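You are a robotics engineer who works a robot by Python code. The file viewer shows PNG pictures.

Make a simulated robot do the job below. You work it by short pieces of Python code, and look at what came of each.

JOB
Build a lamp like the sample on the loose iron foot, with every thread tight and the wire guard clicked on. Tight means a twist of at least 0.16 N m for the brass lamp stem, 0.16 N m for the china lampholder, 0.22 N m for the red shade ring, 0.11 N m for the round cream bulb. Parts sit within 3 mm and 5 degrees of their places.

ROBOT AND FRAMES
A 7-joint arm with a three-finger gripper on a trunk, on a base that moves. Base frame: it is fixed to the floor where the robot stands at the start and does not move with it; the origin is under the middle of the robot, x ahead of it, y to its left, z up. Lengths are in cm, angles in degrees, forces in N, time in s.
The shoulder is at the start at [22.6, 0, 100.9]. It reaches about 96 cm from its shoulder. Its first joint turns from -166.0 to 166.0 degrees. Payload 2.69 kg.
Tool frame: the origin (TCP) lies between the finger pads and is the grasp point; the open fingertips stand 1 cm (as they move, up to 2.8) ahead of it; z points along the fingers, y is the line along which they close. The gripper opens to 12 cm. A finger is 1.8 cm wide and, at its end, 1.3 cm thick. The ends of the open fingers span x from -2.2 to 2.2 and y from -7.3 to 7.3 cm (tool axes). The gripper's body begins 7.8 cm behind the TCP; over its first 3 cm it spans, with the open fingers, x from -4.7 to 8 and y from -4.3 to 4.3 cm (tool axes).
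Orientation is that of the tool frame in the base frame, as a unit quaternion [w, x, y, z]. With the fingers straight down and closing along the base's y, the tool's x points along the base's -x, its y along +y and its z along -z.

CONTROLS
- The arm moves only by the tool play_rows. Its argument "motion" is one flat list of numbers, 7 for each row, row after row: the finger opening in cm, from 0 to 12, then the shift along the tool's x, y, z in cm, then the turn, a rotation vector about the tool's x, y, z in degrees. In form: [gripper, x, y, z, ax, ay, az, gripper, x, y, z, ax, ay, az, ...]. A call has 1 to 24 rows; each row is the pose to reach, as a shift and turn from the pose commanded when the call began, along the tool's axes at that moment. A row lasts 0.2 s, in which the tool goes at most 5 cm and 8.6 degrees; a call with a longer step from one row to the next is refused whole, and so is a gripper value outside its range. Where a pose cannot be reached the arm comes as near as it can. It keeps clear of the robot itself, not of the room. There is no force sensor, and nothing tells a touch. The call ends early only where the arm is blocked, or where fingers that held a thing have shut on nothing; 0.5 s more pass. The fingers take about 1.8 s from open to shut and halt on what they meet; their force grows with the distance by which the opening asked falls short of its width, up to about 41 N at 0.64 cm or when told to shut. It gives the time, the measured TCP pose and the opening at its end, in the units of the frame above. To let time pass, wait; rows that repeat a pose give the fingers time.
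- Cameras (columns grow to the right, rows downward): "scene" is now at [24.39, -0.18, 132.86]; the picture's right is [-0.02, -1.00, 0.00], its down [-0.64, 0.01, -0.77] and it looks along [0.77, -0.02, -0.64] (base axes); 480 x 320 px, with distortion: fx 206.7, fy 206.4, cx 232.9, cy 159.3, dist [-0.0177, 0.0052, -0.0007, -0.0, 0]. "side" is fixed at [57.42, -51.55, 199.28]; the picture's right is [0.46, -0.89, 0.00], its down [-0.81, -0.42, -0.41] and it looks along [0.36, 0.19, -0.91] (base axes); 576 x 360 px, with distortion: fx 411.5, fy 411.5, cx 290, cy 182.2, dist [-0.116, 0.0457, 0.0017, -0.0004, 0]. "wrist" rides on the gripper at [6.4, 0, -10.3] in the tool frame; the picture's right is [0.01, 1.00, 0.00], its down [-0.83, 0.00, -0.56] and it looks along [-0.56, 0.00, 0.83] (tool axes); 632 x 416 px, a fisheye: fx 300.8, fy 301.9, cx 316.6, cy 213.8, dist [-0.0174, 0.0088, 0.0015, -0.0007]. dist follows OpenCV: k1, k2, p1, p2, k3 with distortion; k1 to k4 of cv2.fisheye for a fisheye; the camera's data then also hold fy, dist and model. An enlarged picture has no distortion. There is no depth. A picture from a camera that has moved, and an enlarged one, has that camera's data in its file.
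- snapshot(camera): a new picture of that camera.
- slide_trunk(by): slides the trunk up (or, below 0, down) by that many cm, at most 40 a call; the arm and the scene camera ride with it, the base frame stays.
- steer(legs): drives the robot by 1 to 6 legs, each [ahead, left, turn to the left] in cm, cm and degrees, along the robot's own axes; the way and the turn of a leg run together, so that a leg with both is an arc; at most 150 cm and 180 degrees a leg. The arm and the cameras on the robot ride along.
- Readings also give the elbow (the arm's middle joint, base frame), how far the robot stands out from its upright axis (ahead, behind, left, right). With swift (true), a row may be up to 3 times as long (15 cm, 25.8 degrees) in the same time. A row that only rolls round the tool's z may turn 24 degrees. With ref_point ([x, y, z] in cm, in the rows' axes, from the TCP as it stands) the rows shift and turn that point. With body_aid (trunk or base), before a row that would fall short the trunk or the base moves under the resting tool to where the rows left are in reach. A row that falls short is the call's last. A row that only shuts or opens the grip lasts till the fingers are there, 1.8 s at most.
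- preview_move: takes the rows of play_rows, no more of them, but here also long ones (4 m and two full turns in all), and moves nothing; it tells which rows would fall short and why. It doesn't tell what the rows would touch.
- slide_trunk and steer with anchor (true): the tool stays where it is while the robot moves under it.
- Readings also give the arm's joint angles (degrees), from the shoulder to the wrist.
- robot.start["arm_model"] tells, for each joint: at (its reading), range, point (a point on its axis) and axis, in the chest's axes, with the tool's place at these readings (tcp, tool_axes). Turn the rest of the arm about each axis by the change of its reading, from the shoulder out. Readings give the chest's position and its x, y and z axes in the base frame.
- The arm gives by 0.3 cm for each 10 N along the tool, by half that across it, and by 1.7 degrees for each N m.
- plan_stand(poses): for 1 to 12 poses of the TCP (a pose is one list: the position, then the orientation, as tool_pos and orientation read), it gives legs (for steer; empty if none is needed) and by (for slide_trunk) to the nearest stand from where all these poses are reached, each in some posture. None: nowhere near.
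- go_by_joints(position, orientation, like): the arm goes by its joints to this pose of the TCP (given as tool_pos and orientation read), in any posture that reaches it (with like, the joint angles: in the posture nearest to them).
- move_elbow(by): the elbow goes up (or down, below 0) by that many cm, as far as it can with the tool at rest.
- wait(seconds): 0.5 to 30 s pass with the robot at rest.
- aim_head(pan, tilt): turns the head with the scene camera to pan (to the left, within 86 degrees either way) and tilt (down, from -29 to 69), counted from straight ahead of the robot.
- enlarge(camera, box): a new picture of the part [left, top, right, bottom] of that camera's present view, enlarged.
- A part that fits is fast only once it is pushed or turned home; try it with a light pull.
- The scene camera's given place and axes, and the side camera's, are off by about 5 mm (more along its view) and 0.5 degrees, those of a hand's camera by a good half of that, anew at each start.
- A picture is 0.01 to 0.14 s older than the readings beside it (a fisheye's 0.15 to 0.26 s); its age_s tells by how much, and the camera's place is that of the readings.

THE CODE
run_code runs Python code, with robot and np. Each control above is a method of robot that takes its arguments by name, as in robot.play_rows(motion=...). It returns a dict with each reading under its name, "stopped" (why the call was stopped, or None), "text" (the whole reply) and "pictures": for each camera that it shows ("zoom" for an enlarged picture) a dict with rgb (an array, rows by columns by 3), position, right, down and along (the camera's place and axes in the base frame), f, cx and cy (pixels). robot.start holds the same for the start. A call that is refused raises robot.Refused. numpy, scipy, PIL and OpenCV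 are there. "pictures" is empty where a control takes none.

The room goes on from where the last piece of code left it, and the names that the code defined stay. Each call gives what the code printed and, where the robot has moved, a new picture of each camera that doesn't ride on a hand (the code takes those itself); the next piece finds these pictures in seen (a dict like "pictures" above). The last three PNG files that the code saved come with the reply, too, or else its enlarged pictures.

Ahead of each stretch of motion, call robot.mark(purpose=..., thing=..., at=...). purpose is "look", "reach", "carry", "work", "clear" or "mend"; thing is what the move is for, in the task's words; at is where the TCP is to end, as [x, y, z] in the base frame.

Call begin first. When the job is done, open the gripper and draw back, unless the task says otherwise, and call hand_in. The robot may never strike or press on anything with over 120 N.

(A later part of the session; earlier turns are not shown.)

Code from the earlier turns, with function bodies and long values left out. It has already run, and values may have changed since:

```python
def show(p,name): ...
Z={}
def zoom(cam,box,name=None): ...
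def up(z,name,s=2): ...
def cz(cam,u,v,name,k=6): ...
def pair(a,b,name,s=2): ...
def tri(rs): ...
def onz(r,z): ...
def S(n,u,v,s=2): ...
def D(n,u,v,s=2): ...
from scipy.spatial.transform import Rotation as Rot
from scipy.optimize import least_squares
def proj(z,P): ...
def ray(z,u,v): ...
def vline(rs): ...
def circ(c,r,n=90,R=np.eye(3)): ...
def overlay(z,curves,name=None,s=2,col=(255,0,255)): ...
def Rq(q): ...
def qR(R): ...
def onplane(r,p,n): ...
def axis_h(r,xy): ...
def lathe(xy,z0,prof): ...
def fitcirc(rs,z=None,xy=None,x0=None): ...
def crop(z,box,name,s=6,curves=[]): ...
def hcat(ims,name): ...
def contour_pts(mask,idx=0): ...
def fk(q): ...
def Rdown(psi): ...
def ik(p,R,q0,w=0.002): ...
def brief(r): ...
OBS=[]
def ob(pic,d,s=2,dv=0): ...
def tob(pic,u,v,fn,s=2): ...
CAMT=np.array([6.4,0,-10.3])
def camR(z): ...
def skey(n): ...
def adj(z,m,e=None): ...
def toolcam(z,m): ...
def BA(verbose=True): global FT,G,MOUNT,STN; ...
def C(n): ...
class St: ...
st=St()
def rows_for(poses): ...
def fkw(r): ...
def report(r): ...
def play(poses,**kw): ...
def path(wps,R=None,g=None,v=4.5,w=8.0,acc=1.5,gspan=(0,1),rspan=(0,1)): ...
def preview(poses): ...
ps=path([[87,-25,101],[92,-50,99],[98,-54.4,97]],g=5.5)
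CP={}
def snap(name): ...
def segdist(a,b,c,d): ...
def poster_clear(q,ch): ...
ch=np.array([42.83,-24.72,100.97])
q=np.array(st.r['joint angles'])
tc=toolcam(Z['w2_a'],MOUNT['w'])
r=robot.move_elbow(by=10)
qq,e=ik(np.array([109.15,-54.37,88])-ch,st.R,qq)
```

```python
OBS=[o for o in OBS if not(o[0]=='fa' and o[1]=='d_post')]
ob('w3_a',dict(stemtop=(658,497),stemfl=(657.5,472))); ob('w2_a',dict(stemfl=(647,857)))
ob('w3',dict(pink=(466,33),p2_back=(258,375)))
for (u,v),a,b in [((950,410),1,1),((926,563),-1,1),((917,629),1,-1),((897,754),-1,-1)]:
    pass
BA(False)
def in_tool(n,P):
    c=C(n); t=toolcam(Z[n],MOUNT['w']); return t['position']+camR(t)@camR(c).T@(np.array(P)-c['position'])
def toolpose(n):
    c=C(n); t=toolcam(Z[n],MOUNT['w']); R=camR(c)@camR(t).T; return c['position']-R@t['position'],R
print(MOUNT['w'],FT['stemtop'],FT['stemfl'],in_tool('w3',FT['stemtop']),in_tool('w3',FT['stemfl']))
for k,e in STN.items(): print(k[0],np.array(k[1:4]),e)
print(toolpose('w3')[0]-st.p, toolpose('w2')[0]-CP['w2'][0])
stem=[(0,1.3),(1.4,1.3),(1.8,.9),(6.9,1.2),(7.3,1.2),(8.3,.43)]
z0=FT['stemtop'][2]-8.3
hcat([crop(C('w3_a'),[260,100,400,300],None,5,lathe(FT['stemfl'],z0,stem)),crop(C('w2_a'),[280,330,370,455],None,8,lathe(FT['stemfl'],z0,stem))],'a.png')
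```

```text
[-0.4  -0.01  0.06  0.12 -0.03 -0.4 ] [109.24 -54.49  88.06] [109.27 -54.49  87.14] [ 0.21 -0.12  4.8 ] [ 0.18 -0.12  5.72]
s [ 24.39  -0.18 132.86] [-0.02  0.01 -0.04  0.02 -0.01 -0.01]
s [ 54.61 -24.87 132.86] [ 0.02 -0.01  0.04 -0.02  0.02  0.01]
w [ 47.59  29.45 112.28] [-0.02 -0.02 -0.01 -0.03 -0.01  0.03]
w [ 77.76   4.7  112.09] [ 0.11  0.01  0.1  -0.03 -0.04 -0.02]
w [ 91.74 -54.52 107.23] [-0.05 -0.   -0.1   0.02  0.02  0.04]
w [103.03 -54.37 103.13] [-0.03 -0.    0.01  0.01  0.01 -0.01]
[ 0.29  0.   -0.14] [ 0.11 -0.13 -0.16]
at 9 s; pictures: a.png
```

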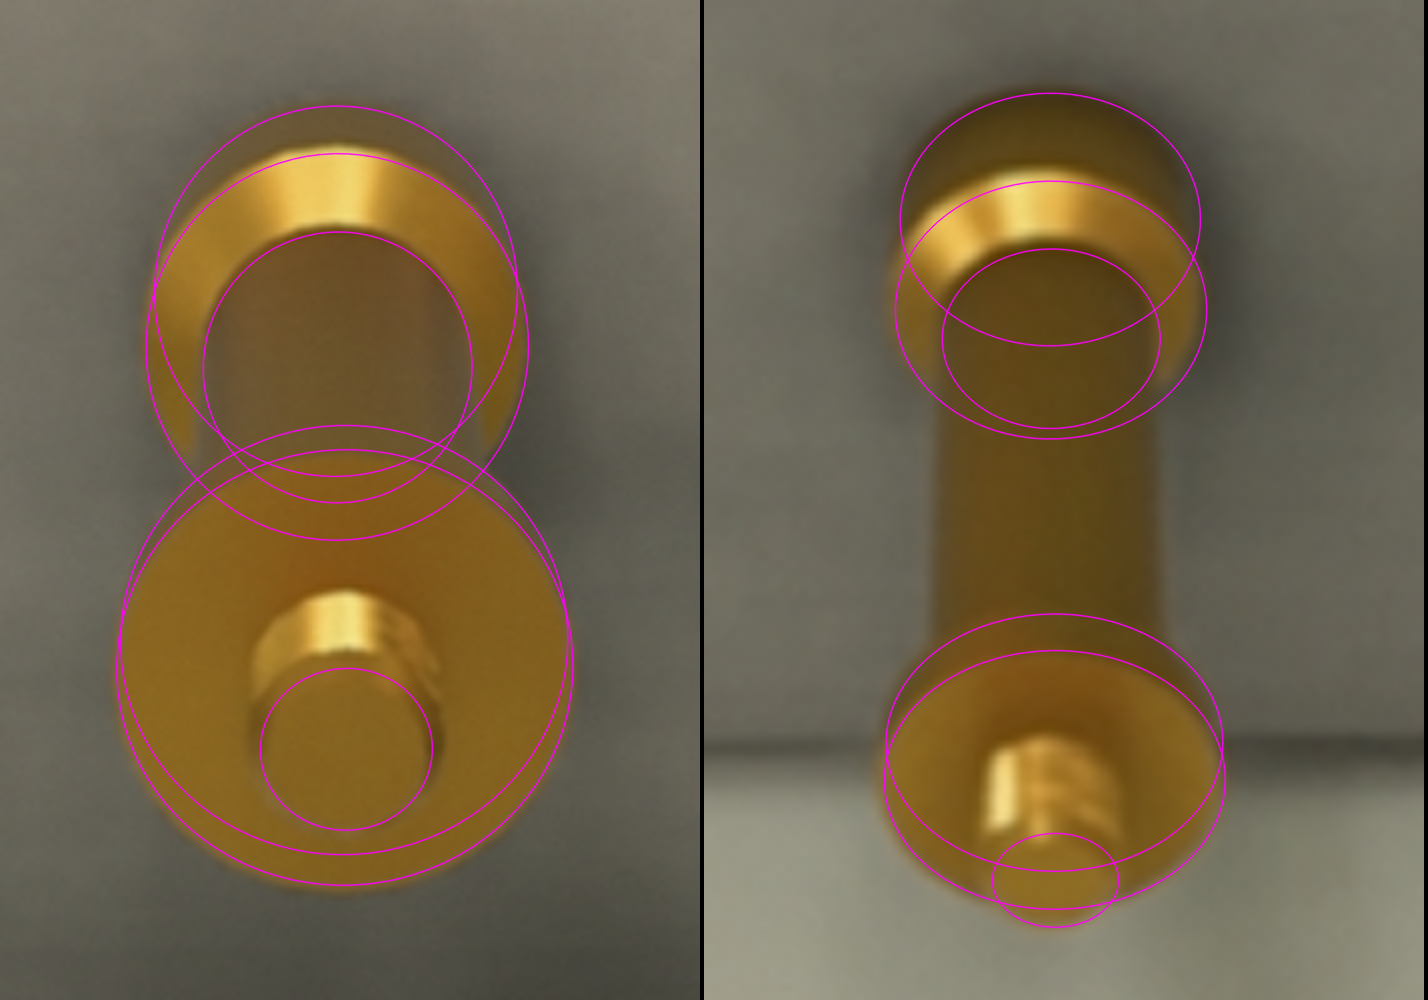

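```python
tgt=st.p+st.R@np.array([0.2,-0.14,4.8])
robot.mark(purpose='reach',thing='brass lamp stem',at=tgt.tolist())
ps=path([tgt],g=3.6,v=2,acc=1)
r=play(ps+[(1.5,tgt,st.R)]); print(poster_clear(r['joint angles'],ch))
snap('w4'); cz('wrist',316,190,'w4_a',3)
def tl(xy,ztop,prof,H,tilt=(0,0)):  # lathe in the tool frame, part's top at tool z = ztop
    return [circ([xy[0]+tilt[0]*(H-h),xy[1]+tilt[1]*(H-h),ztop+H-h],r) for h,r in prof]
def T(n): return toolcam(Z[n],MOUNT['w'])
overlay(T('w4_a'),tl([0,0.03],0,stem,8.3),'a.png',2)
pair(cz('scene',310,150,'s4',5),cz('side',378,195,'d4',6),'c.png')
```

```text
t 11.7 cmd [108.95 -54.51  88.2 ] psi 180.0 err [ 0.13 -0.15 -0.04] [ 0.11 -0.   -0.11] fk [ 0.11 -0.09 -0.04] [ 0.1  -0.05 -0.23] open 2.23 
   J [-1.8, 116.1, 114.8, 65.1, -124.4, -80.9, -54.9] elb [85.87, -26.86, 115.46] chest [42.86, -24.82, 100.85] 
7.704020752079066
at 12 s; pictures: scene, side, a.png, c.png
```

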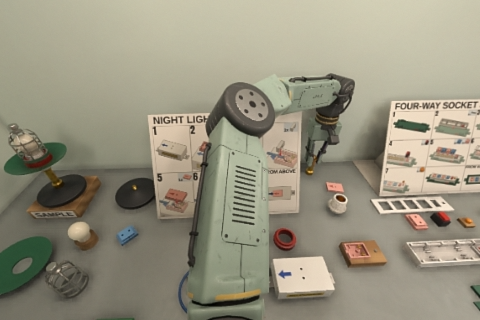

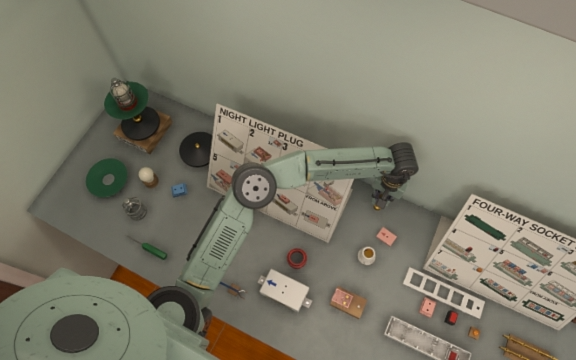

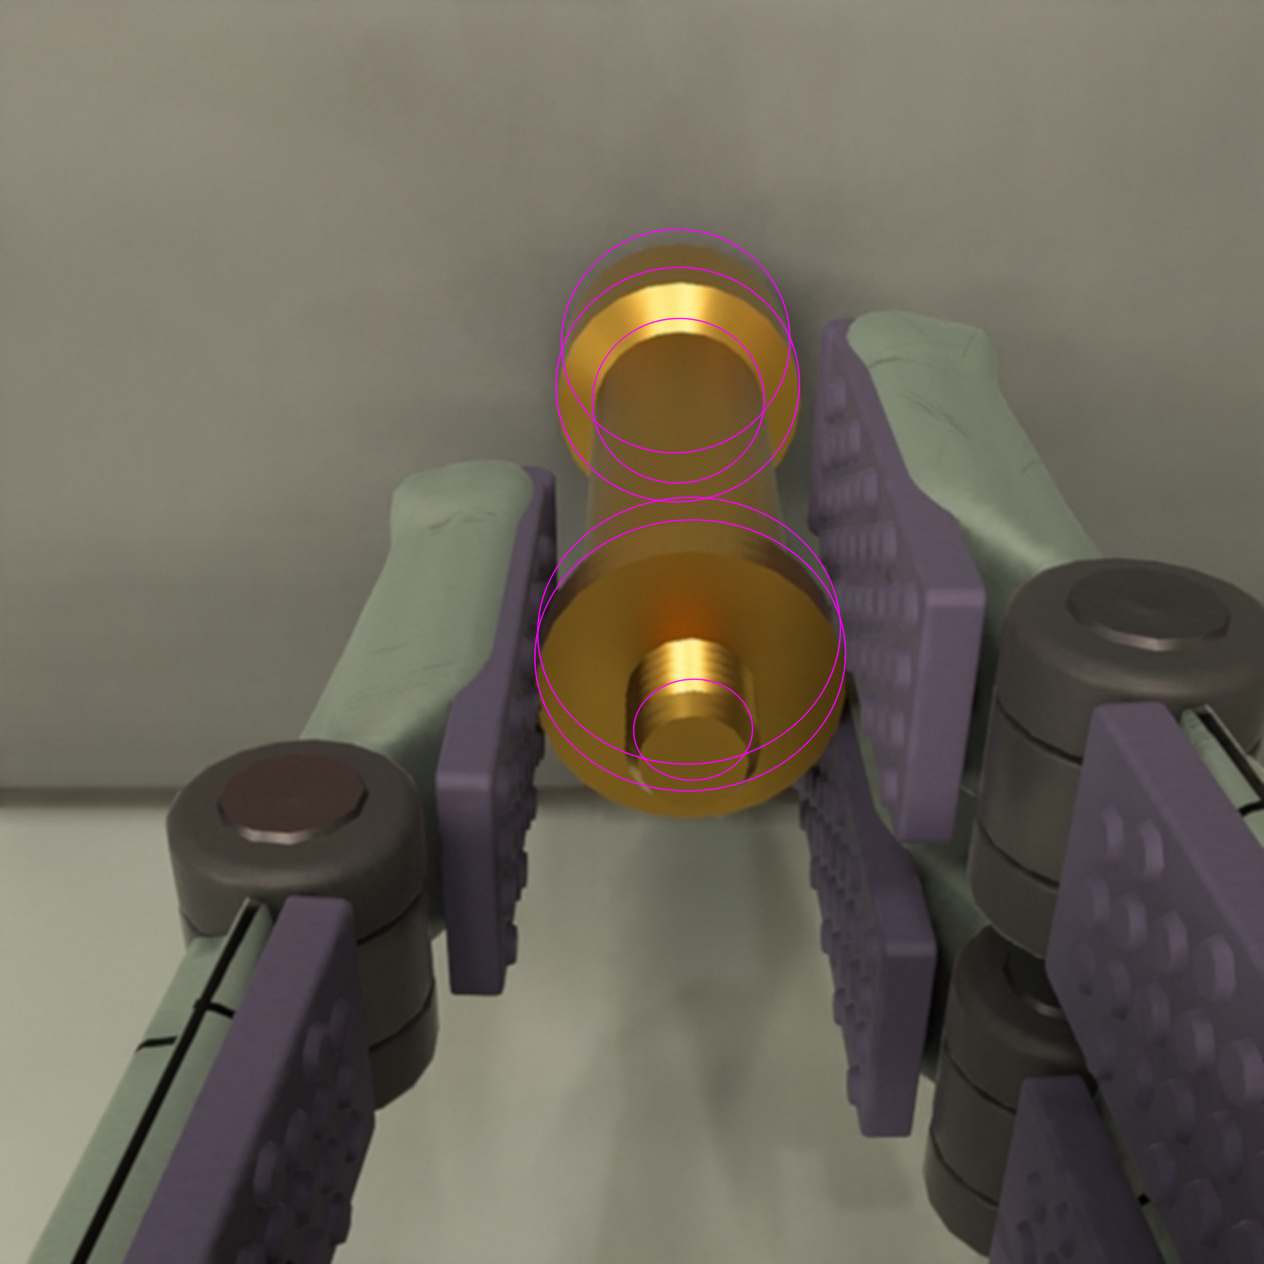

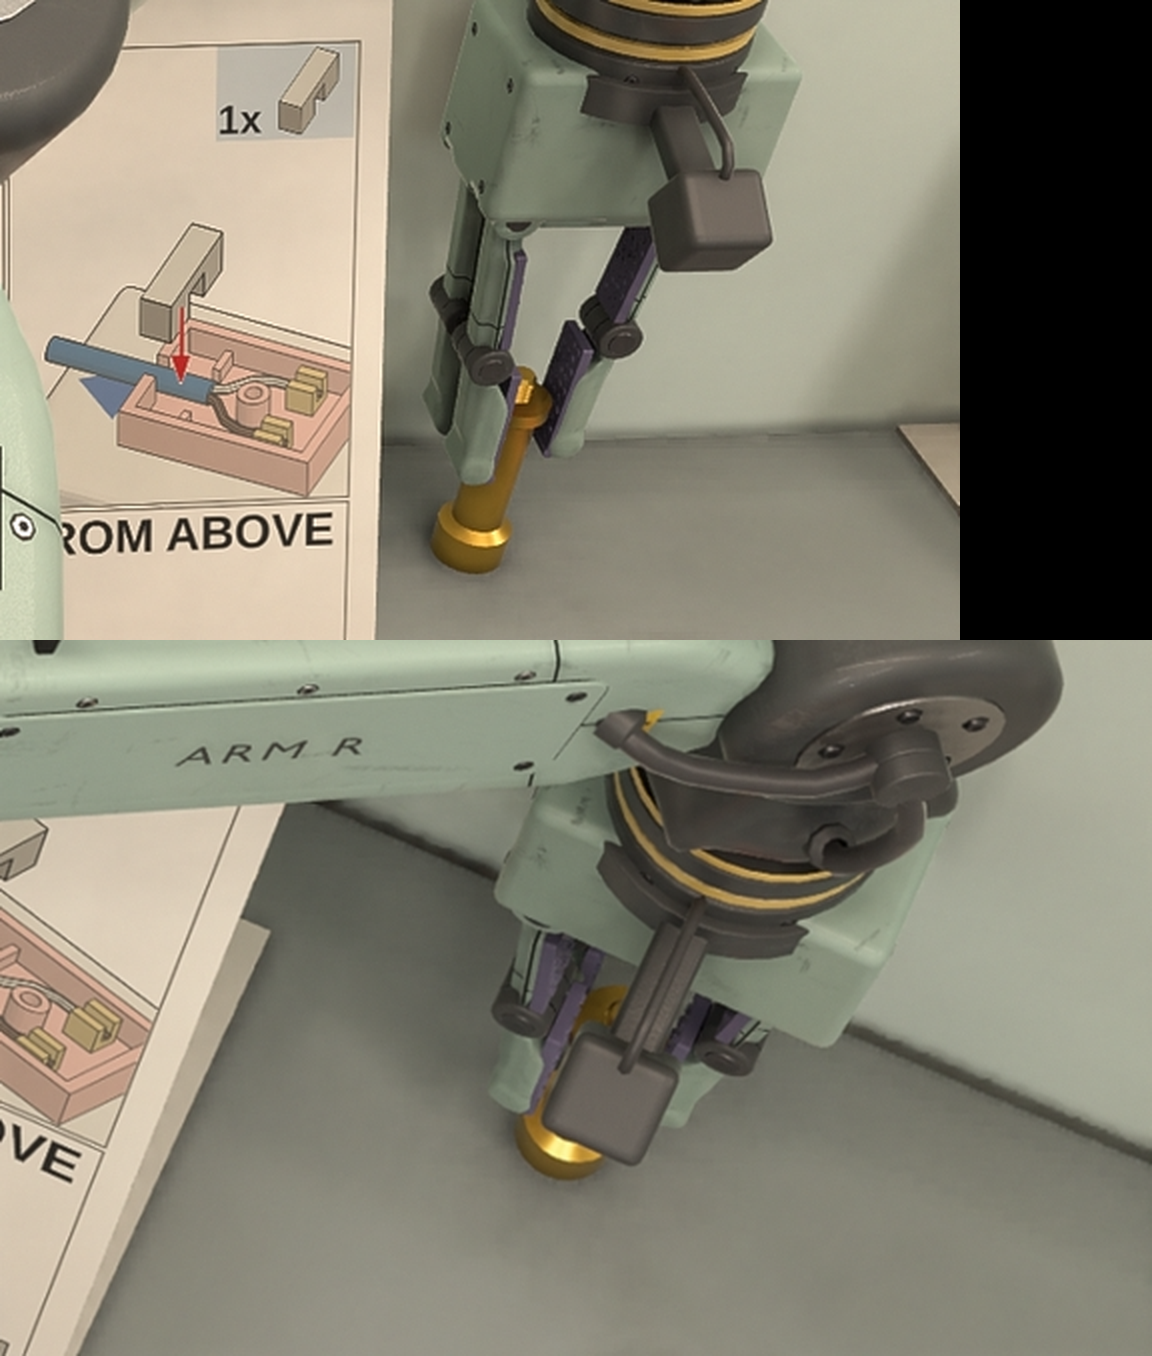

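```python
F=FT['stud'].copy()
R1=Rdown(228); tgt=np.array([F[0],F[1],F[2]+8.3+1.3])-R1@np.array([-0.2,0.03,0])-np.array([0.1,-0.05,-0.1])
robot.mark(purpose='carry',thing='brass lamp stem',at=tgt.tolist())
ps=path([[108.6,-54.5,92.5],[101,-54.3,98.5],[92,-45,102],[89.5,-18,102.5],[91.5,2,100.5],[99,5.5,96],tgt],R=R1,rspan=(0.45,0.97))
print(len(ps)); 
for g,p,R in ps: print(p,end=' ')
r=preview(ps)
```

```text
23
[108.91 -54.51  89.63] [108.6  -54.5   92.48] [105.93 -54.45  95.72] [102.22 -54.35  97.88] [ 98.5  -53.38  99.66] [ 95.38 -50.71 100.89] [ 92.91 -47.3  101.74] [ 91.64 -43.24 102.08] [ 90.93 -39.   102.22] [ 90.4  -34.73 102.33] [ 90.01 -30.45 102.41] [ 89.72 -26.16 102.46] [ 89.55 -21.86 102.49] [ 89.5  -17.56 102.5 ] [ 89.6  -13.26 102.39] [ 89.83  -8.97 102.13] [ 90.22  -4.71 101.73] [ 90.84  -0.5  101.12] [92.53  3.11 99.92] [96.04  4.82 98.16] [98.99  5.5  96.02] [100.14   5.52  94.04] [100.47   5.52  93.25] every row is in reach
at 12 s; pictures: scene, side
```

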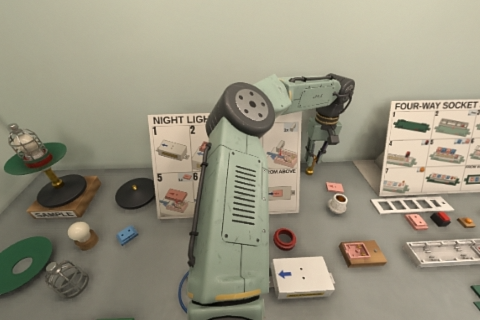

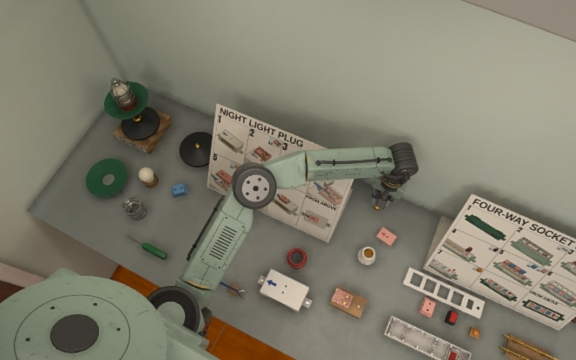

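```python
r=play(ps)
up(snap('w5'),'b.png'); cz('wrist',316,165,'w5_a',2.2)
overlay(T('w5_a'),tl([-0.2,0.03],0,stem,8.3),'a.png',2)
pair(cz('scene',128,172,'s5',5),cz('side',190,135,'d5',6),'c.png')
```

```text
t 16.8 cmd [100.47   5.52  93.25] psi 228.0 err [-0.04  0.1   0.09] [0.21 0.09 0.1 ] fk [-0.05  0.    0.05] [0.08 0.08 0.  ] open 2.23 
   J [-75.2, 102.2, 79.9, 82.9, -101.2, -101.3, -57.9] elb [65.15, 8.03, 108.96] chest [42.87, -24.82, 100.9]
at 17 s; pictures: scene, side, b.png, a.png, c.png
```

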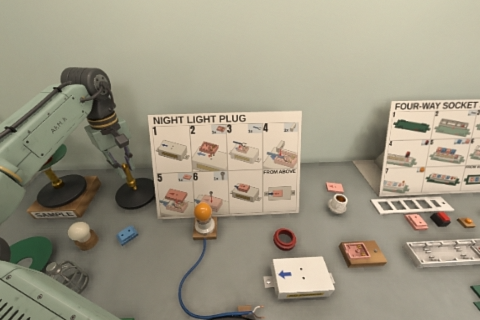

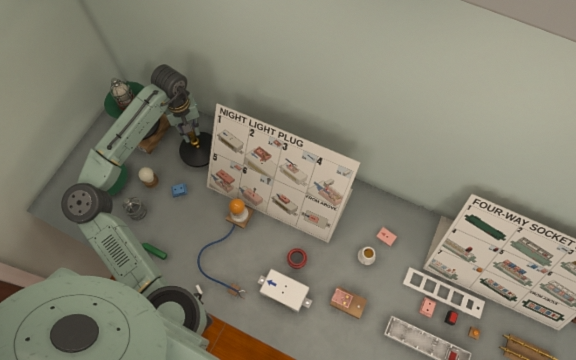

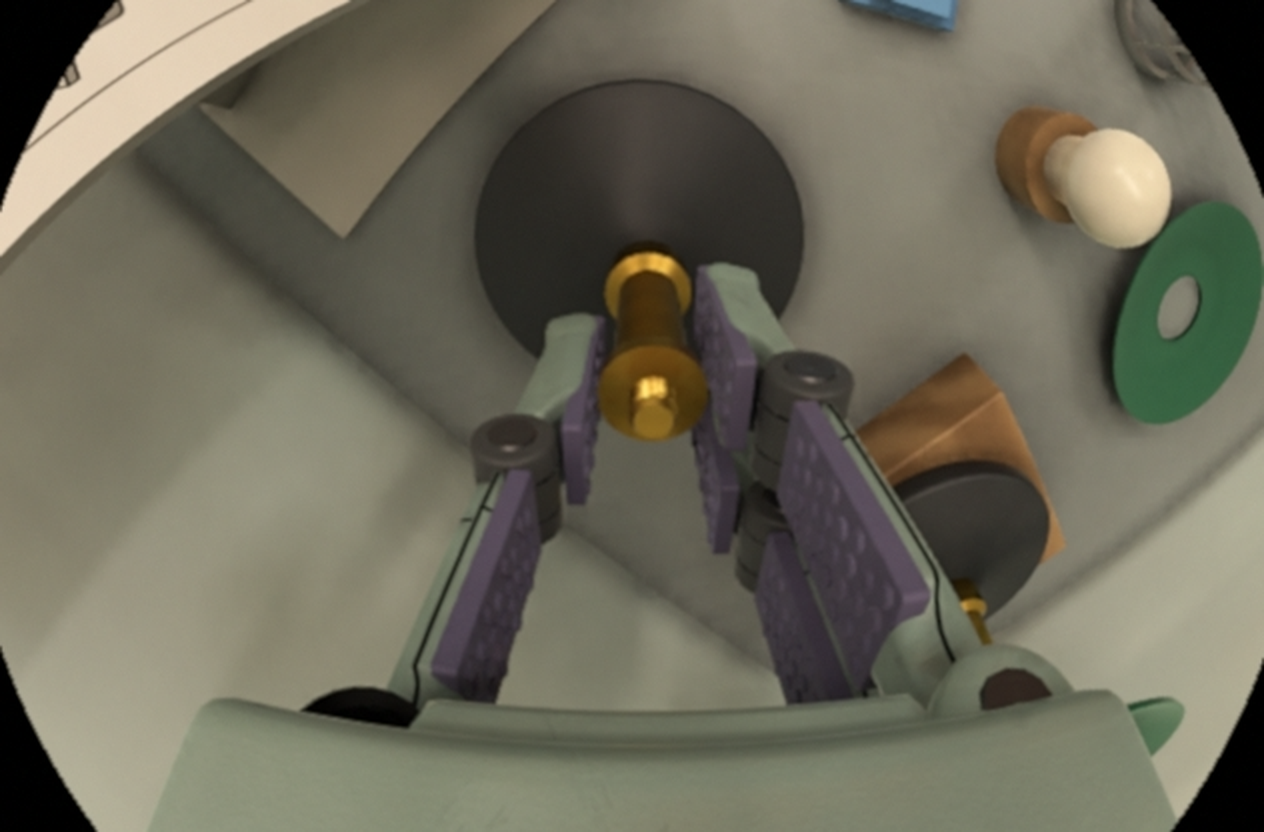

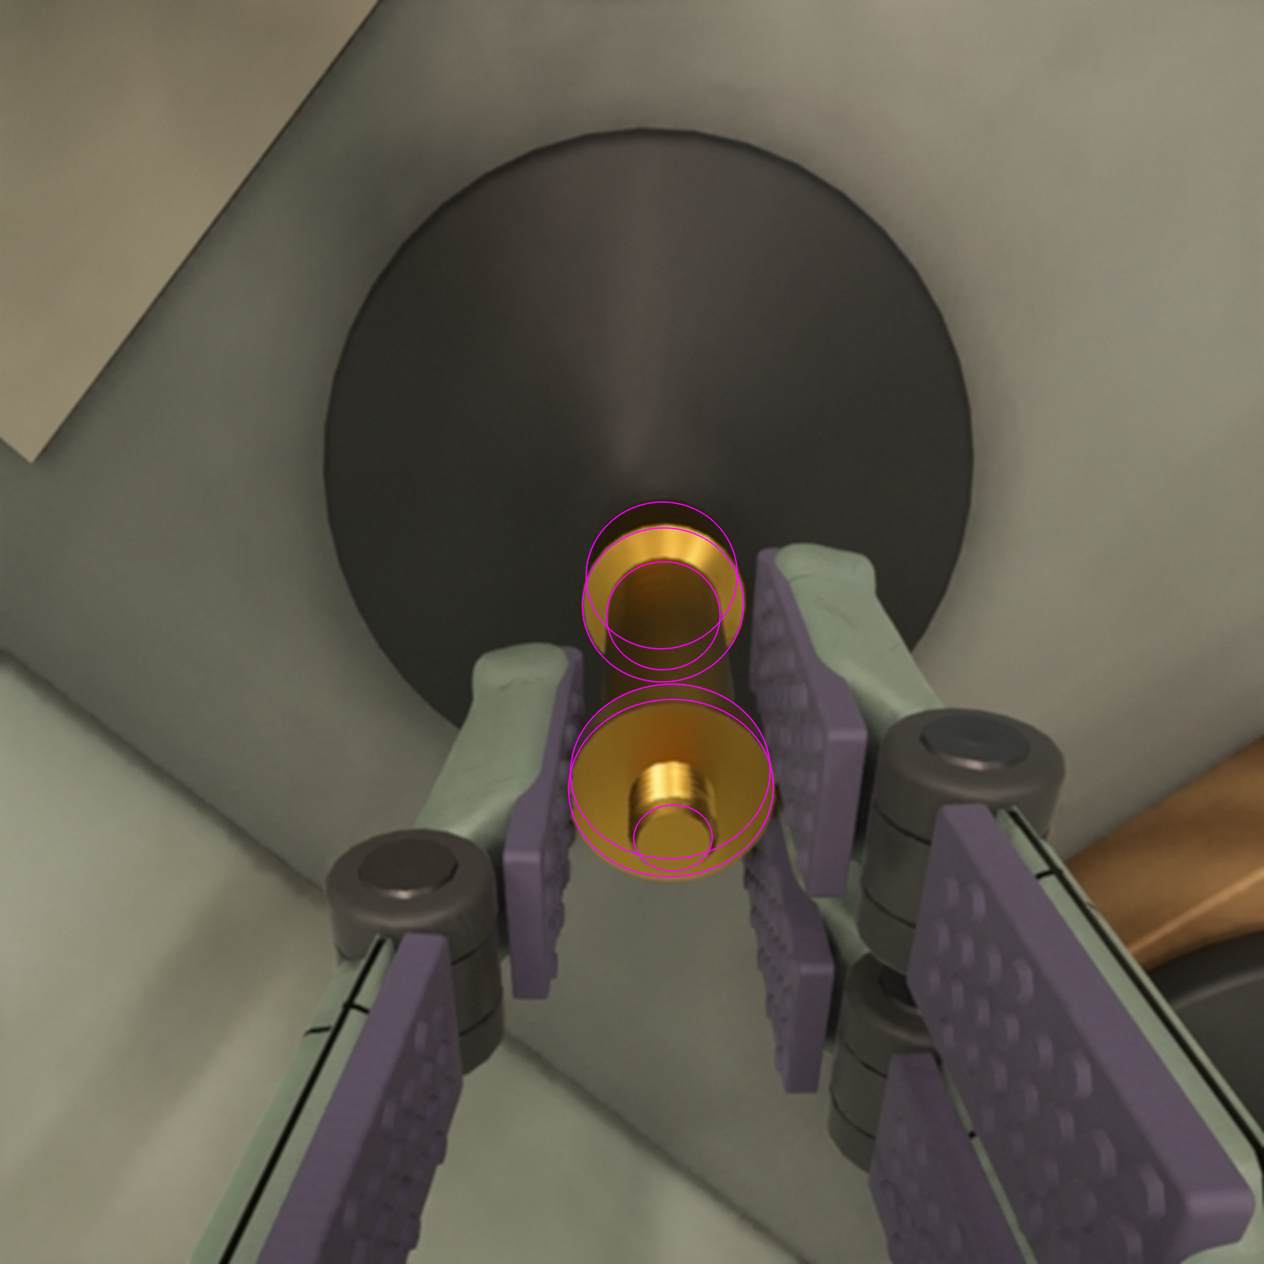

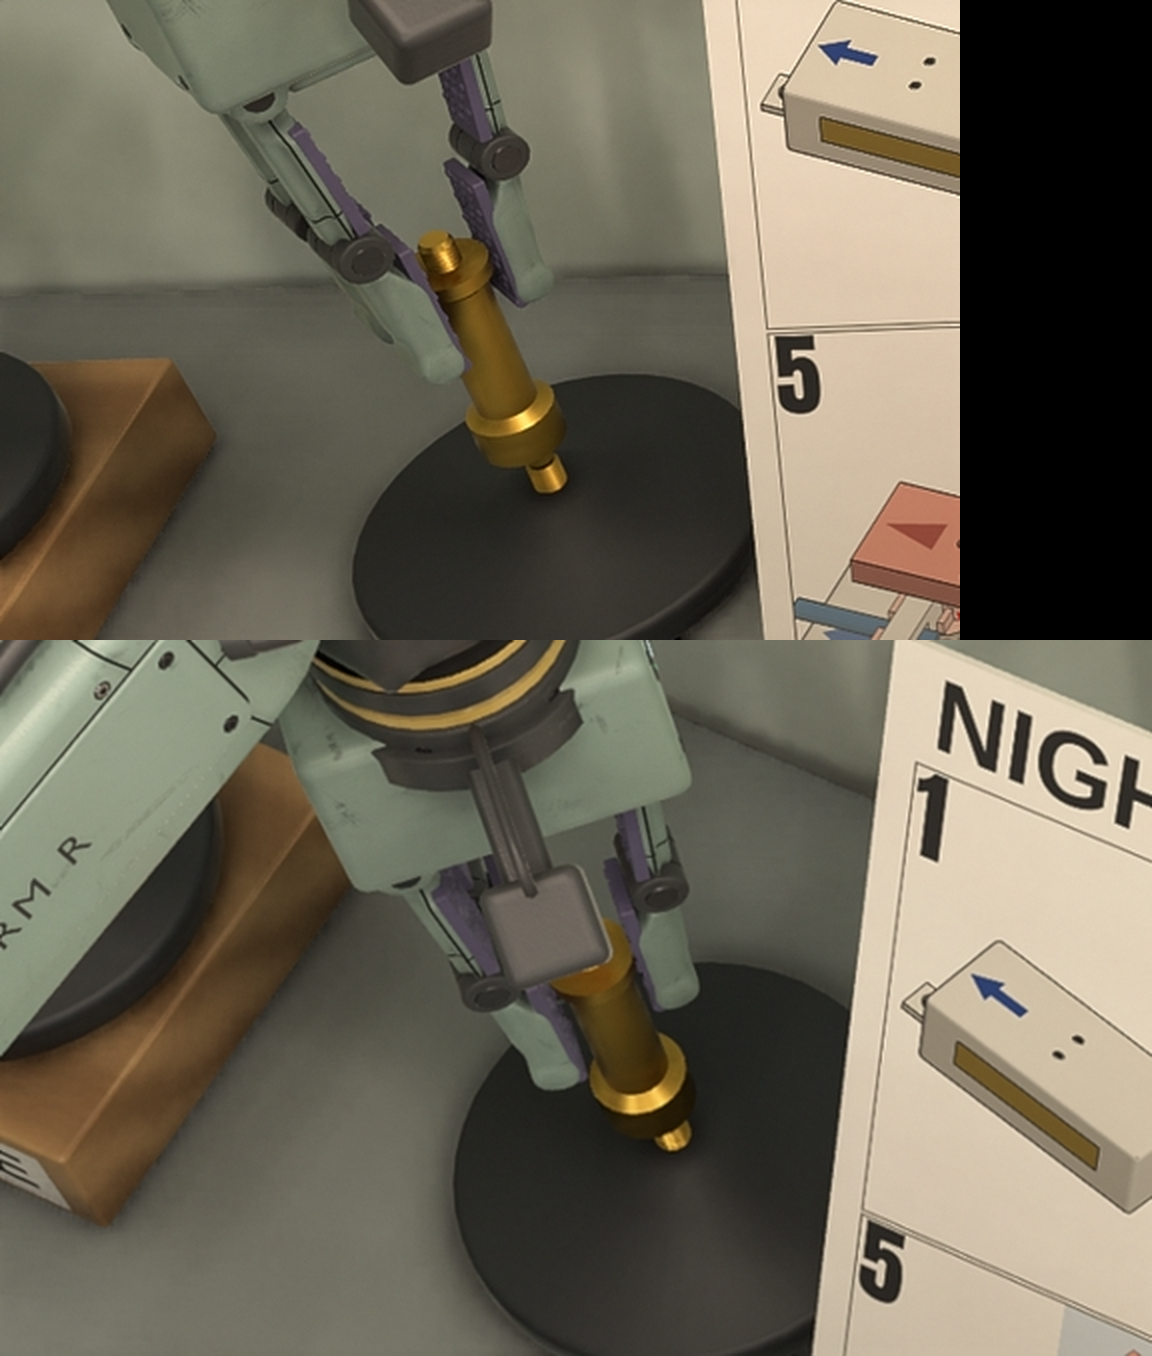

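```python
from scipy.ndimage import map_coordinates, gaussian_filter
def edges(z,c,r,arcs=((0,360),),N=6,step=4,R=np.eye(3),mn=3,sign=0):
    im=gaussian_filter(z['rgb'].astype(float),(0.7,0.7,0)); H,W=im.shape[:2]
    t=np.radians(np.concatenate([np.arange(a,b,step) for a,b in arcs])); 
    pt=lambda t,r: np.array(c)+(R@np.c_[r*np.cos(t),r*np.sin(t),0*t].T).T
    p=proj(z,pt(t,r)); tg=proj(z,pt(t+.01,r))-p; n=np.c_[tg[:,1],-tg[:,0]]; n/=np.linalg.norm(n,axis=1)[:,None]
    n*=np.sign(((proj(z,pt(t,r*1.02))-p)*n).sum(1))[:,None]
    s=np.arange(-N,N+.01,.25); out=[]
    for a,b in zip(p,n):
        q=a+s[:,None]*b
        if q.min()<1 or q[:,0].max()>W-2 or q[:,1].max()>H-2: continue
        v=np.stack([map_coordinates(im[...,k],[q[:,1],q[:,0]],order=1) for k in range(3)],1)
        gv=gaussian_filter(np.gradient(v,axis=0)*4,(2,0)); g=np.linalg.norm(gv,axis=1) if np.isscalar(sign) and sign==0 else (gv.sum(1)*sign/1.73 if np.isscalar(sign) else gv@np.array(sign))
        i=g.argmax()
        if g[i]>mn and 0<i<len(s)-1: out.append(q[i])
    return np.array(out).reshape(-1,2)
def fitc(z,c,r,free='xyr',arcs=((0,360),),N=(10,4,2.5),sign=0,mn=3):
    x=np.r_[c,r].astype(float); idx=['xyzr'.index(k) for k in free]
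    for n in N:
        E=edges(z,x[:3],x[3],arcs,n,sign=sign,mn=mn); Dv=np.array([ray(z,*e)[1] for e in E]); o=z['position']
        def f(p):
            y=x.copy(); y[idx]=p; P=o+Dv*((y[2]-o[2])/Dv[:,2])[:,None]; return np.linalg.norm(P[:,:2]-y[:2],axis=1)-y[3]
        s=least_squares(f,x[idx],loss='soft_l1',f_scale=.03); s=least_squares(f,s.x,loss='cauchy',f_scale=.02); x[idx]=s.x
    return x,int((np.abs(s.fun)<.04).sum()),len(E)
np.set_printoptions(precision=3)
ob('w5',dict(p1_back=(344,236),bulb=(1117,188),shadehole=(1179,307),scb=(966,354),sct=(1001,394)))
BA(False); print(MOUNT['w'],FT['stud'],STN[skey('w5')])
F=FT['stud']; zt=79.75
for n in ['w5_a','w5']: print(n,fitc(C(n),[F[0],F[1],zt+1.0],6.65,sign=1))
print('w1',fitc(C('w1_a'),[F[0],F[1],zt+1.0],6.65,arcs=[(-90,90)],sign=1))
tp5,R5=toolpose('w5'); print(tp5,tp5-st.p,'stud in tool',in_tool('w5',F))
a=fitc(T('w5_a'),[-.2,.03,1.0],1.2,'xyz',arcs=[(110,250),(-70,-40),(40,70)],N=(4,2.5)); print('flange',a)
a=fitc(T('w5_a'),[-.2,.03,6.95],1.3,'xyr',arcs=[(-110,110)],N=(4,2.5)); print('collar',a, tp5+R5@a[0][:3])
cc=tp5+R5@a[0][:3]
for n in ['s5','d5']:
    print(n,fitc(C(n),cc,1.3,'xy',arcs=[(100,340)],N=(3,2)))
hcat([crop(C('s5'),[200,100,310,260],None,6,lathe(cc,cc[2]-1.35,stem)+lathe(F,F[2]-1,[(0,.5),(1,.43)])),crop(C('d5'),[265,130,365,270],None,7,lathe(cc,cc[2]-1.35,stem)+lathe(F,F[2]-1,[(0,.5),(1,.43)]))],'a.png')
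```

```text
[-0.407 -0.011  0.083  0.101 -0.005 -0.376] [100.726   5.622  83.573] [-0.048  0.043 -0.002  0.013  0.02   0.033]
w5_a (array([100.742,   5.688,  80.75 ,   6.538]), 66, 69)
w5 (array([100.739,   5.626,  80.75 ,   6.531]), 64, 68)
w1 (array([100.886,   5.623,  80.75 ,   6.49 ]), 45, 45)
[100.387   5.59   93.199] [-0.082  0.071 -0.051] stud in tool [-0.25  -0.217  9.626]
flange (array([-0.222,  0.041,  0.933,  1.2  ]), 51, 51)
collar (array([-0.188,  0.048,  6.95 ,  1.307]), 55, 55) [100.485   5.756  86.249]
s5 (array([100.444,   5.713,  86.249,   1.3  ]), 60, 60)
d5 (array([100.505,   5.717,  86.249,   1.3  ]), 57, 57)
at 17 s; pictures: a.png
```

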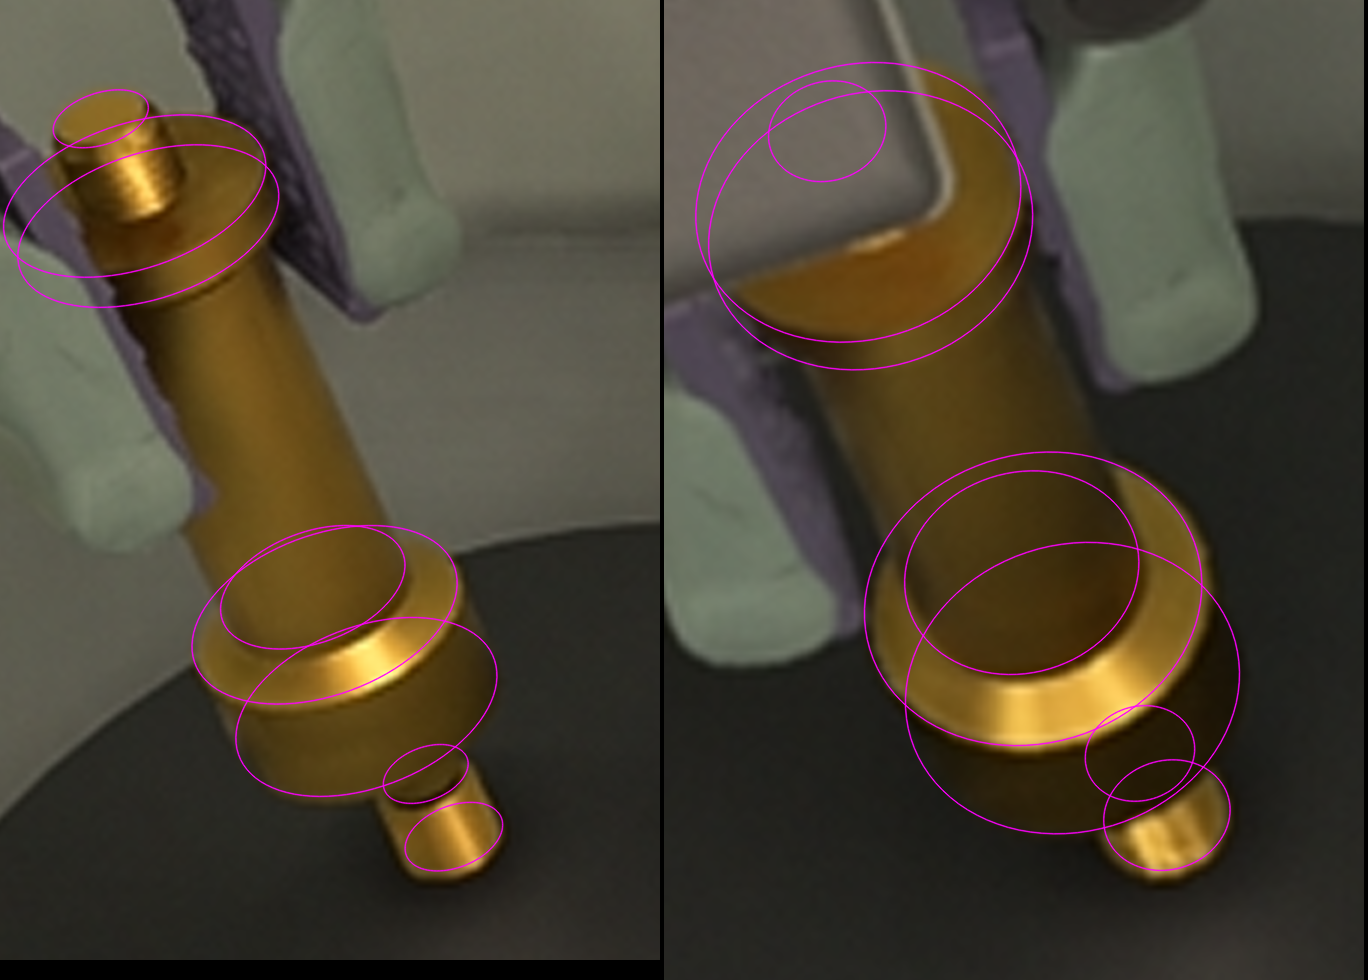

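```python
tgt=st.p+np.array([0.22,-0.11,-1.1])
robot.mark(purpose='carry',thing='brass lamp stem',at=(tgt-[0,0,.7]).tolist())
r=play(path([tgt],v=.7,acc=.7))
K=[5]
def look_stem(show=True,cg=None):
    K[0]+=1;k=K[0]; w,s,d='w%d_a'%k,'s%d'%k,'d%d'%k
    cz('wrist',316,165,w,2.2);cz('scene',128,172,s,5);cz('side',190,135,d,6)
    tp,R=toolpose(w)
    ft=fitc(C(w),[F[0],F[1],zt+1.0],6.54,'xyz',sign=1); print('foot',ft,'in tool',in_tool(w,ft[0][:3]))
    a=fitc(T(w),SG['fl'],1.2,'xyz',arcs=[(110,250),(-70,-40),(40,70)],N=(8,4,2.5)); print('flange',a); SG['fl']=a[0][:3]
    a=fitc(T(w),[*SG['co'][:2],a[0][2]+6.0],1.305,'xy',arcs=[(-110,110)],N=(7,4,2.5),sign=-1); cc=tp+R@a[0][:3]; print('collar',a,cc); SG['co']=a[0][:3]
    if show:
        hcat([crop(C(s),[200,100,310,260],None,5,lathe(cc,cc[2]-1.38,stem[:2])),crop(C(d),[265,150,365,280],None,6,lathe(cc,cc[2]-1.38,stem[:2])),crop(C(w),[260,220,400,460],None,3)],'a.png')
    return cc
SG=dict(fl=[-.22,.04,.93],co=[-.19,.05,6.95])
cc=look_stem()
for n in ['s6','d6']: print(n,fitc(C(n),cc,1.3,'xy',arcs=[(100,340)],N=(3,2)))
```

```text
t 17.8 cmd [100.689   5.409  92.15 ] psi 228.0 err [ 0.081  0.091 -0.08 ] [0.209 0.093 0.098] fk [ 0.085 -0.051  0.004] [0.006 0.014 0.08 ] open 2.23 
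   J [-74.8, 101.2, 80.5, 83.2, -100.2, -100.6, -58.2] elb [65.5, 8.21, 108.41] chest [42.87, -24.82, 100.9] 
foot (array([100.856,   5.726,  80.755,   6.54 ]), 65, 67) in tool [-0.173  0.154 11.263]
flange (array([-0.222,  0.04 ,  0.931,  1.2  ]), 51, 51)
collar (array([-0.179,  0.047,  6.931,  1.305]), 55, 55) [100.936   5.663  85.09 ]
s6 (array([100.762,   5.584,  85.09 ,   1.3  ]), 60, 60)
d6 (array([100.807,   5.596,  85.09 ,   1.3  ]), 56, 58)
at 18 s; pictures: scene, side, a.png
```

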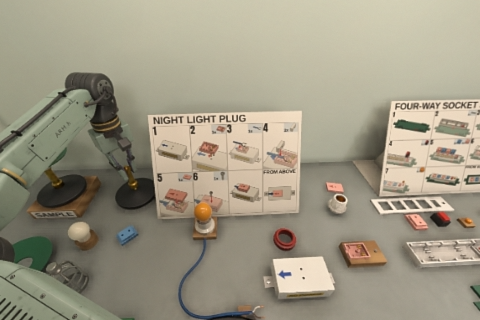

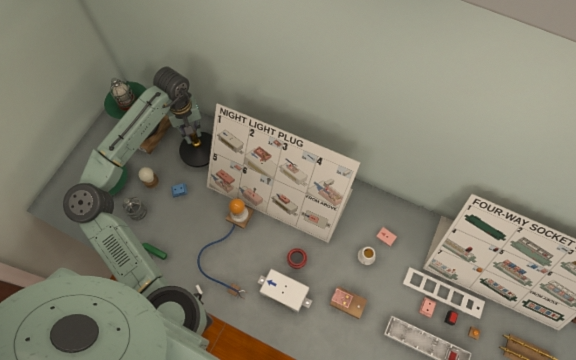

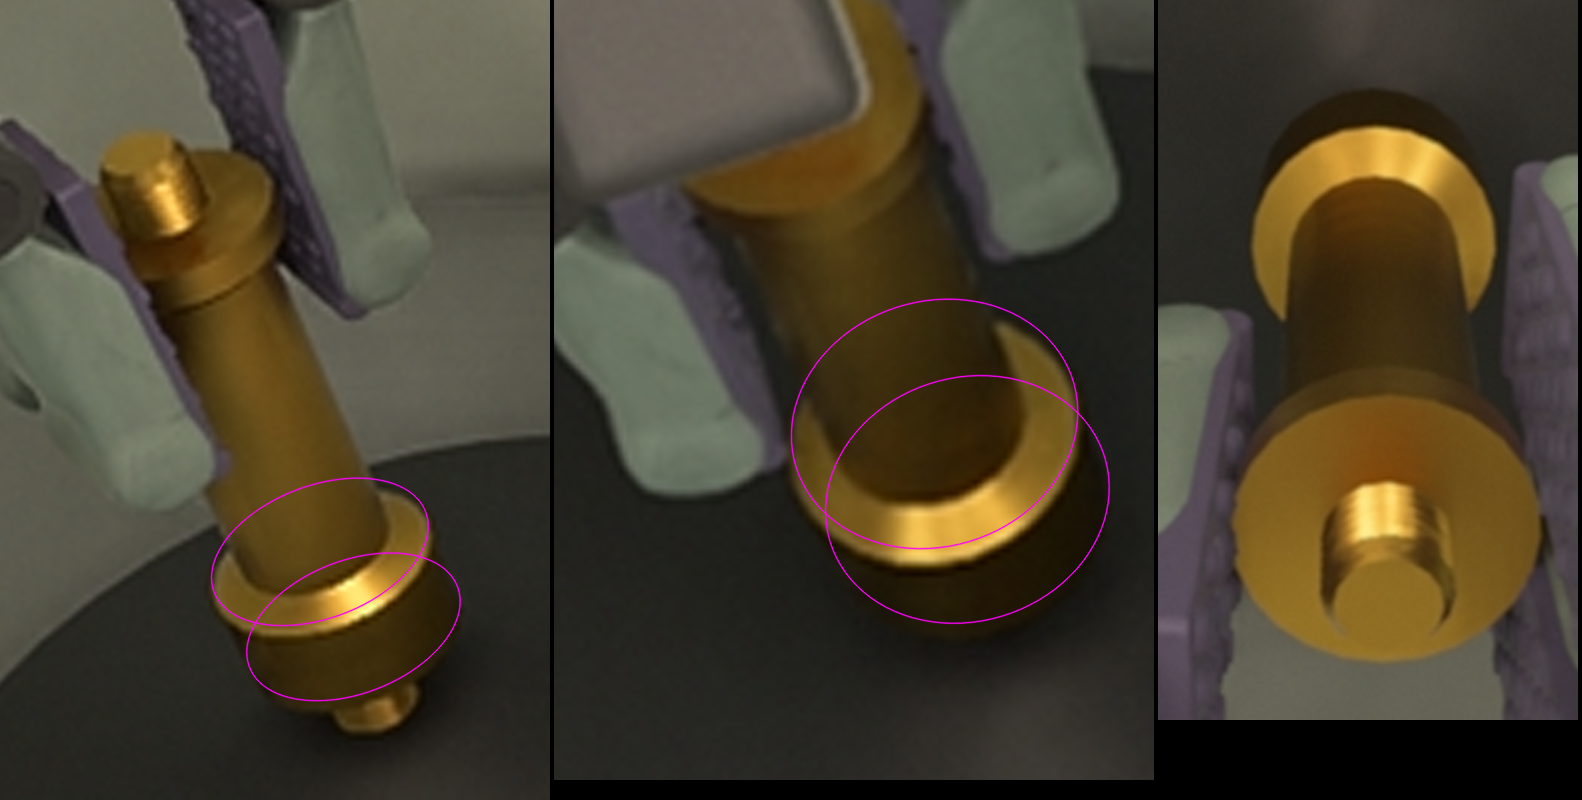

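```python
FC=np.array([100.74,5.67,80.755])
def fixstation(w,ref=None):
    STN.pop(skey(w),None)
    ft=fitc(C(w),FC,6.54,'xyz',sign=1); STN[skey(w)]=np.r_[FC-ft[0][:3],0,0,0]
    tp,R=toolpose(w); print('foot fit',ft[1:],'corr',FC-ft[0][:3],'tool',tp,'tool-cmd',tp-st.p); return tp,R
def look_stem(show=True):
    K[0]+=1;k=K[0]; w,s,d='w%d_a'%k,'s%d'%k,'d%d'%k
    cz('wrist',316,165,w,2.2);cz('scene',128,172,s,5);cz('side',190,135,d,6)
    tp,R=fixstation(w)
    a=fitc(T(w),SG['fl'],1.2,'xyz',arcs=[(110,250),(-70,-40),(40,70)],N=(8,4,2.5)); print('flange',a,tp+R@a[0][:3]); SG['fl']=a[0][:3]
    a=fitc(T(w),[*SG['co'][:2],a[0][2]+6.0],1.305,'xy',arcs=[(-110,110)],N=(7,4,2.5),sign=-1); cc=tp+R@a[0][:3]; print('collar',a,cc); SG['co']=a[0][:3]
    for n in [s,d]:
        try: print(n,fitc(C(n),cc,1.3,'xy',arcs=[(100,340)],N=(3,2)))
        except Exception as e: print(n,'hidden')
    if show:
        hcat([crop(C(s),[200,100,310,260],None,5,lathe(cc,cc[2]-1.38,stem[:2])),crop(C(d),[265,150,365,280],None,6,lathe(cc,cc[2]-1.38,stem[:2])),crop(C(w),[260,220,400,460],None,3)],'a.png')
    return cc
r=play(path([st.p+[-.05,.03,-.15],st.p+[-.06,.035,-.8]],v=.3,acc=.3))
cc=look_stem()
```

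```text
t 18.7 cmd [100.629   5.444  91.35 ] psi 228.0 err [0.101 0.006 0.7  ] [ 0.093 -0.209 -0.053] fk [ 0.192 -0.199  0.656] [ 0.075 -0.31   0.017] open 2.23 
   J [-74.9, 101.0, 80.4, 83.5, -99.8, -100.4, -58.4] elb [65.43, 8.48, 108.31] chest [42.87, -24.95, 100.86] 
foot fit (65, 67) corr [ 0.05  -0.133 -0.083] tool [100.722   5.374  91.991] tool-cmd [ 0.093 -0.07   0.641]
flange (array([-0.22 ,  0.041,  0.927,  1.2  ]), 51, 51) [100.845   5.567  91.065]
collar (array([-0.178,  0.048,  6.927,  1.305]), 55, 55) [100.853   5.558  85.066]
s7 (array([100.782,   5.556,  85.066,   1.3  ]), 60, 60)
d7 (array([100.828,   5.551,  85.066,   1.3  ]), 55, 57)
at 19 s; pictures: scene, side, a.png
```

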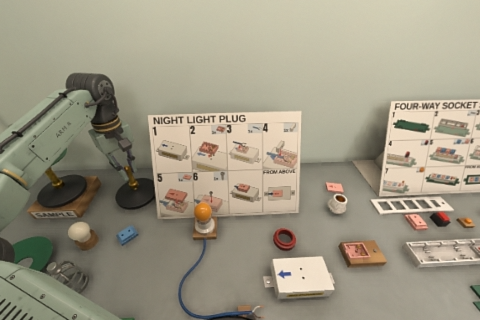

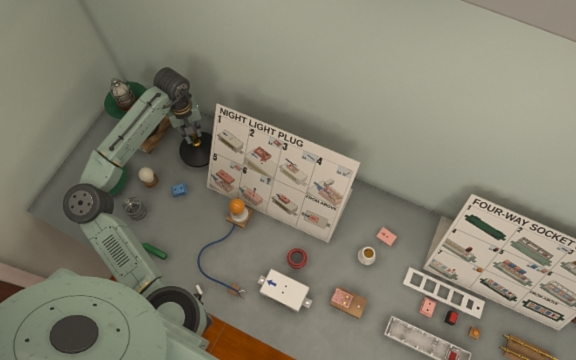

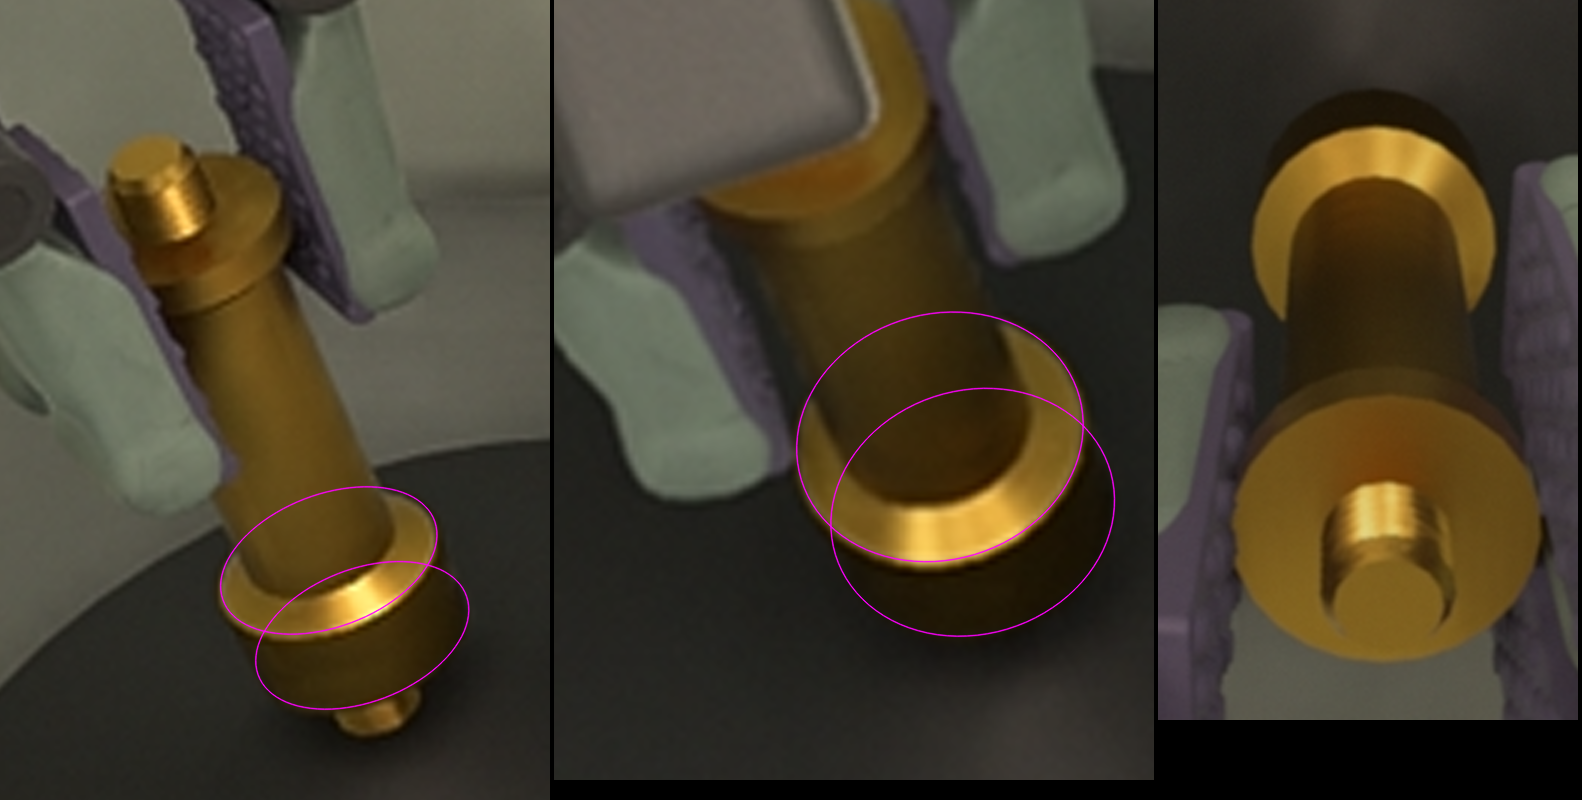

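```python
def screw(deg,axis_t=(0,0,0),dz=0,dxy=(0,0),step=8.0,g=None,lead=1.0):
    n=int(np.ceil(abs(deg)/step)); a=np.array(axis_t,float); c=st.p+st.R@a; out=[]
    for i in range(1,n+1):
        f=i/n; R=st.R@Rot.from_rotvec([0,0,np.radians(deg*f)]).as_matrix(); f2=min(1,f/lead)
        out.append((st.g if g is None else g,c+np.array([dxy[0]*f2,dxy[1]*f2,dz*f2])-R@a,R))
    return out
robot.mark(purpose='work',thing='brass lamp stem',at=[100.7,5.6,91.0])
AXS=[-0.19,0.045,0]
r=play(screw(24,AXS,dz=0.6,dxy=(-.04,.02),lead=.33))
cc=look_stem()
```

```text
t 19.7 cmd [100.527   5.517  91.95 ] psi 204.0 err [ 0.013 -0.077  0.12 ] [ 0.048 -0.224 -0.238] fk [ 0.008 -0.023 -0.134] [ 0.004 -0.184 -0.192] open 2.23 
   J [-75.1, 99.9, 79.3, 83.9, -98.8, -101.4, -34.8] elb [65.24, 8.6, 107.65] chest [42.83, -24.75, 100.78] 
foot fit (65, 66) corr [-0.119  0.075 -0.105] tool [100.558   5.47   91.853] tool-cmd [ 0.031 -0.047 -0.097]
flange (array([-0.225,  0.041,  0.936,  1.2  ]), 51, 51) [100.752   5.601  90.918]
collar (array([-0.18 ,  0.047,  6.936,  1.305]), 55, 55) [100.74    5.603  84.918]
s8 (array([100.647,   5.562,  84.918,   1.3  ]), 60, 60)
d8 (array([100.708,   5.56 ,  84.918,   1.3  ]), 60, 60)
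at 20 s; pictures: scene, side, a.png
```

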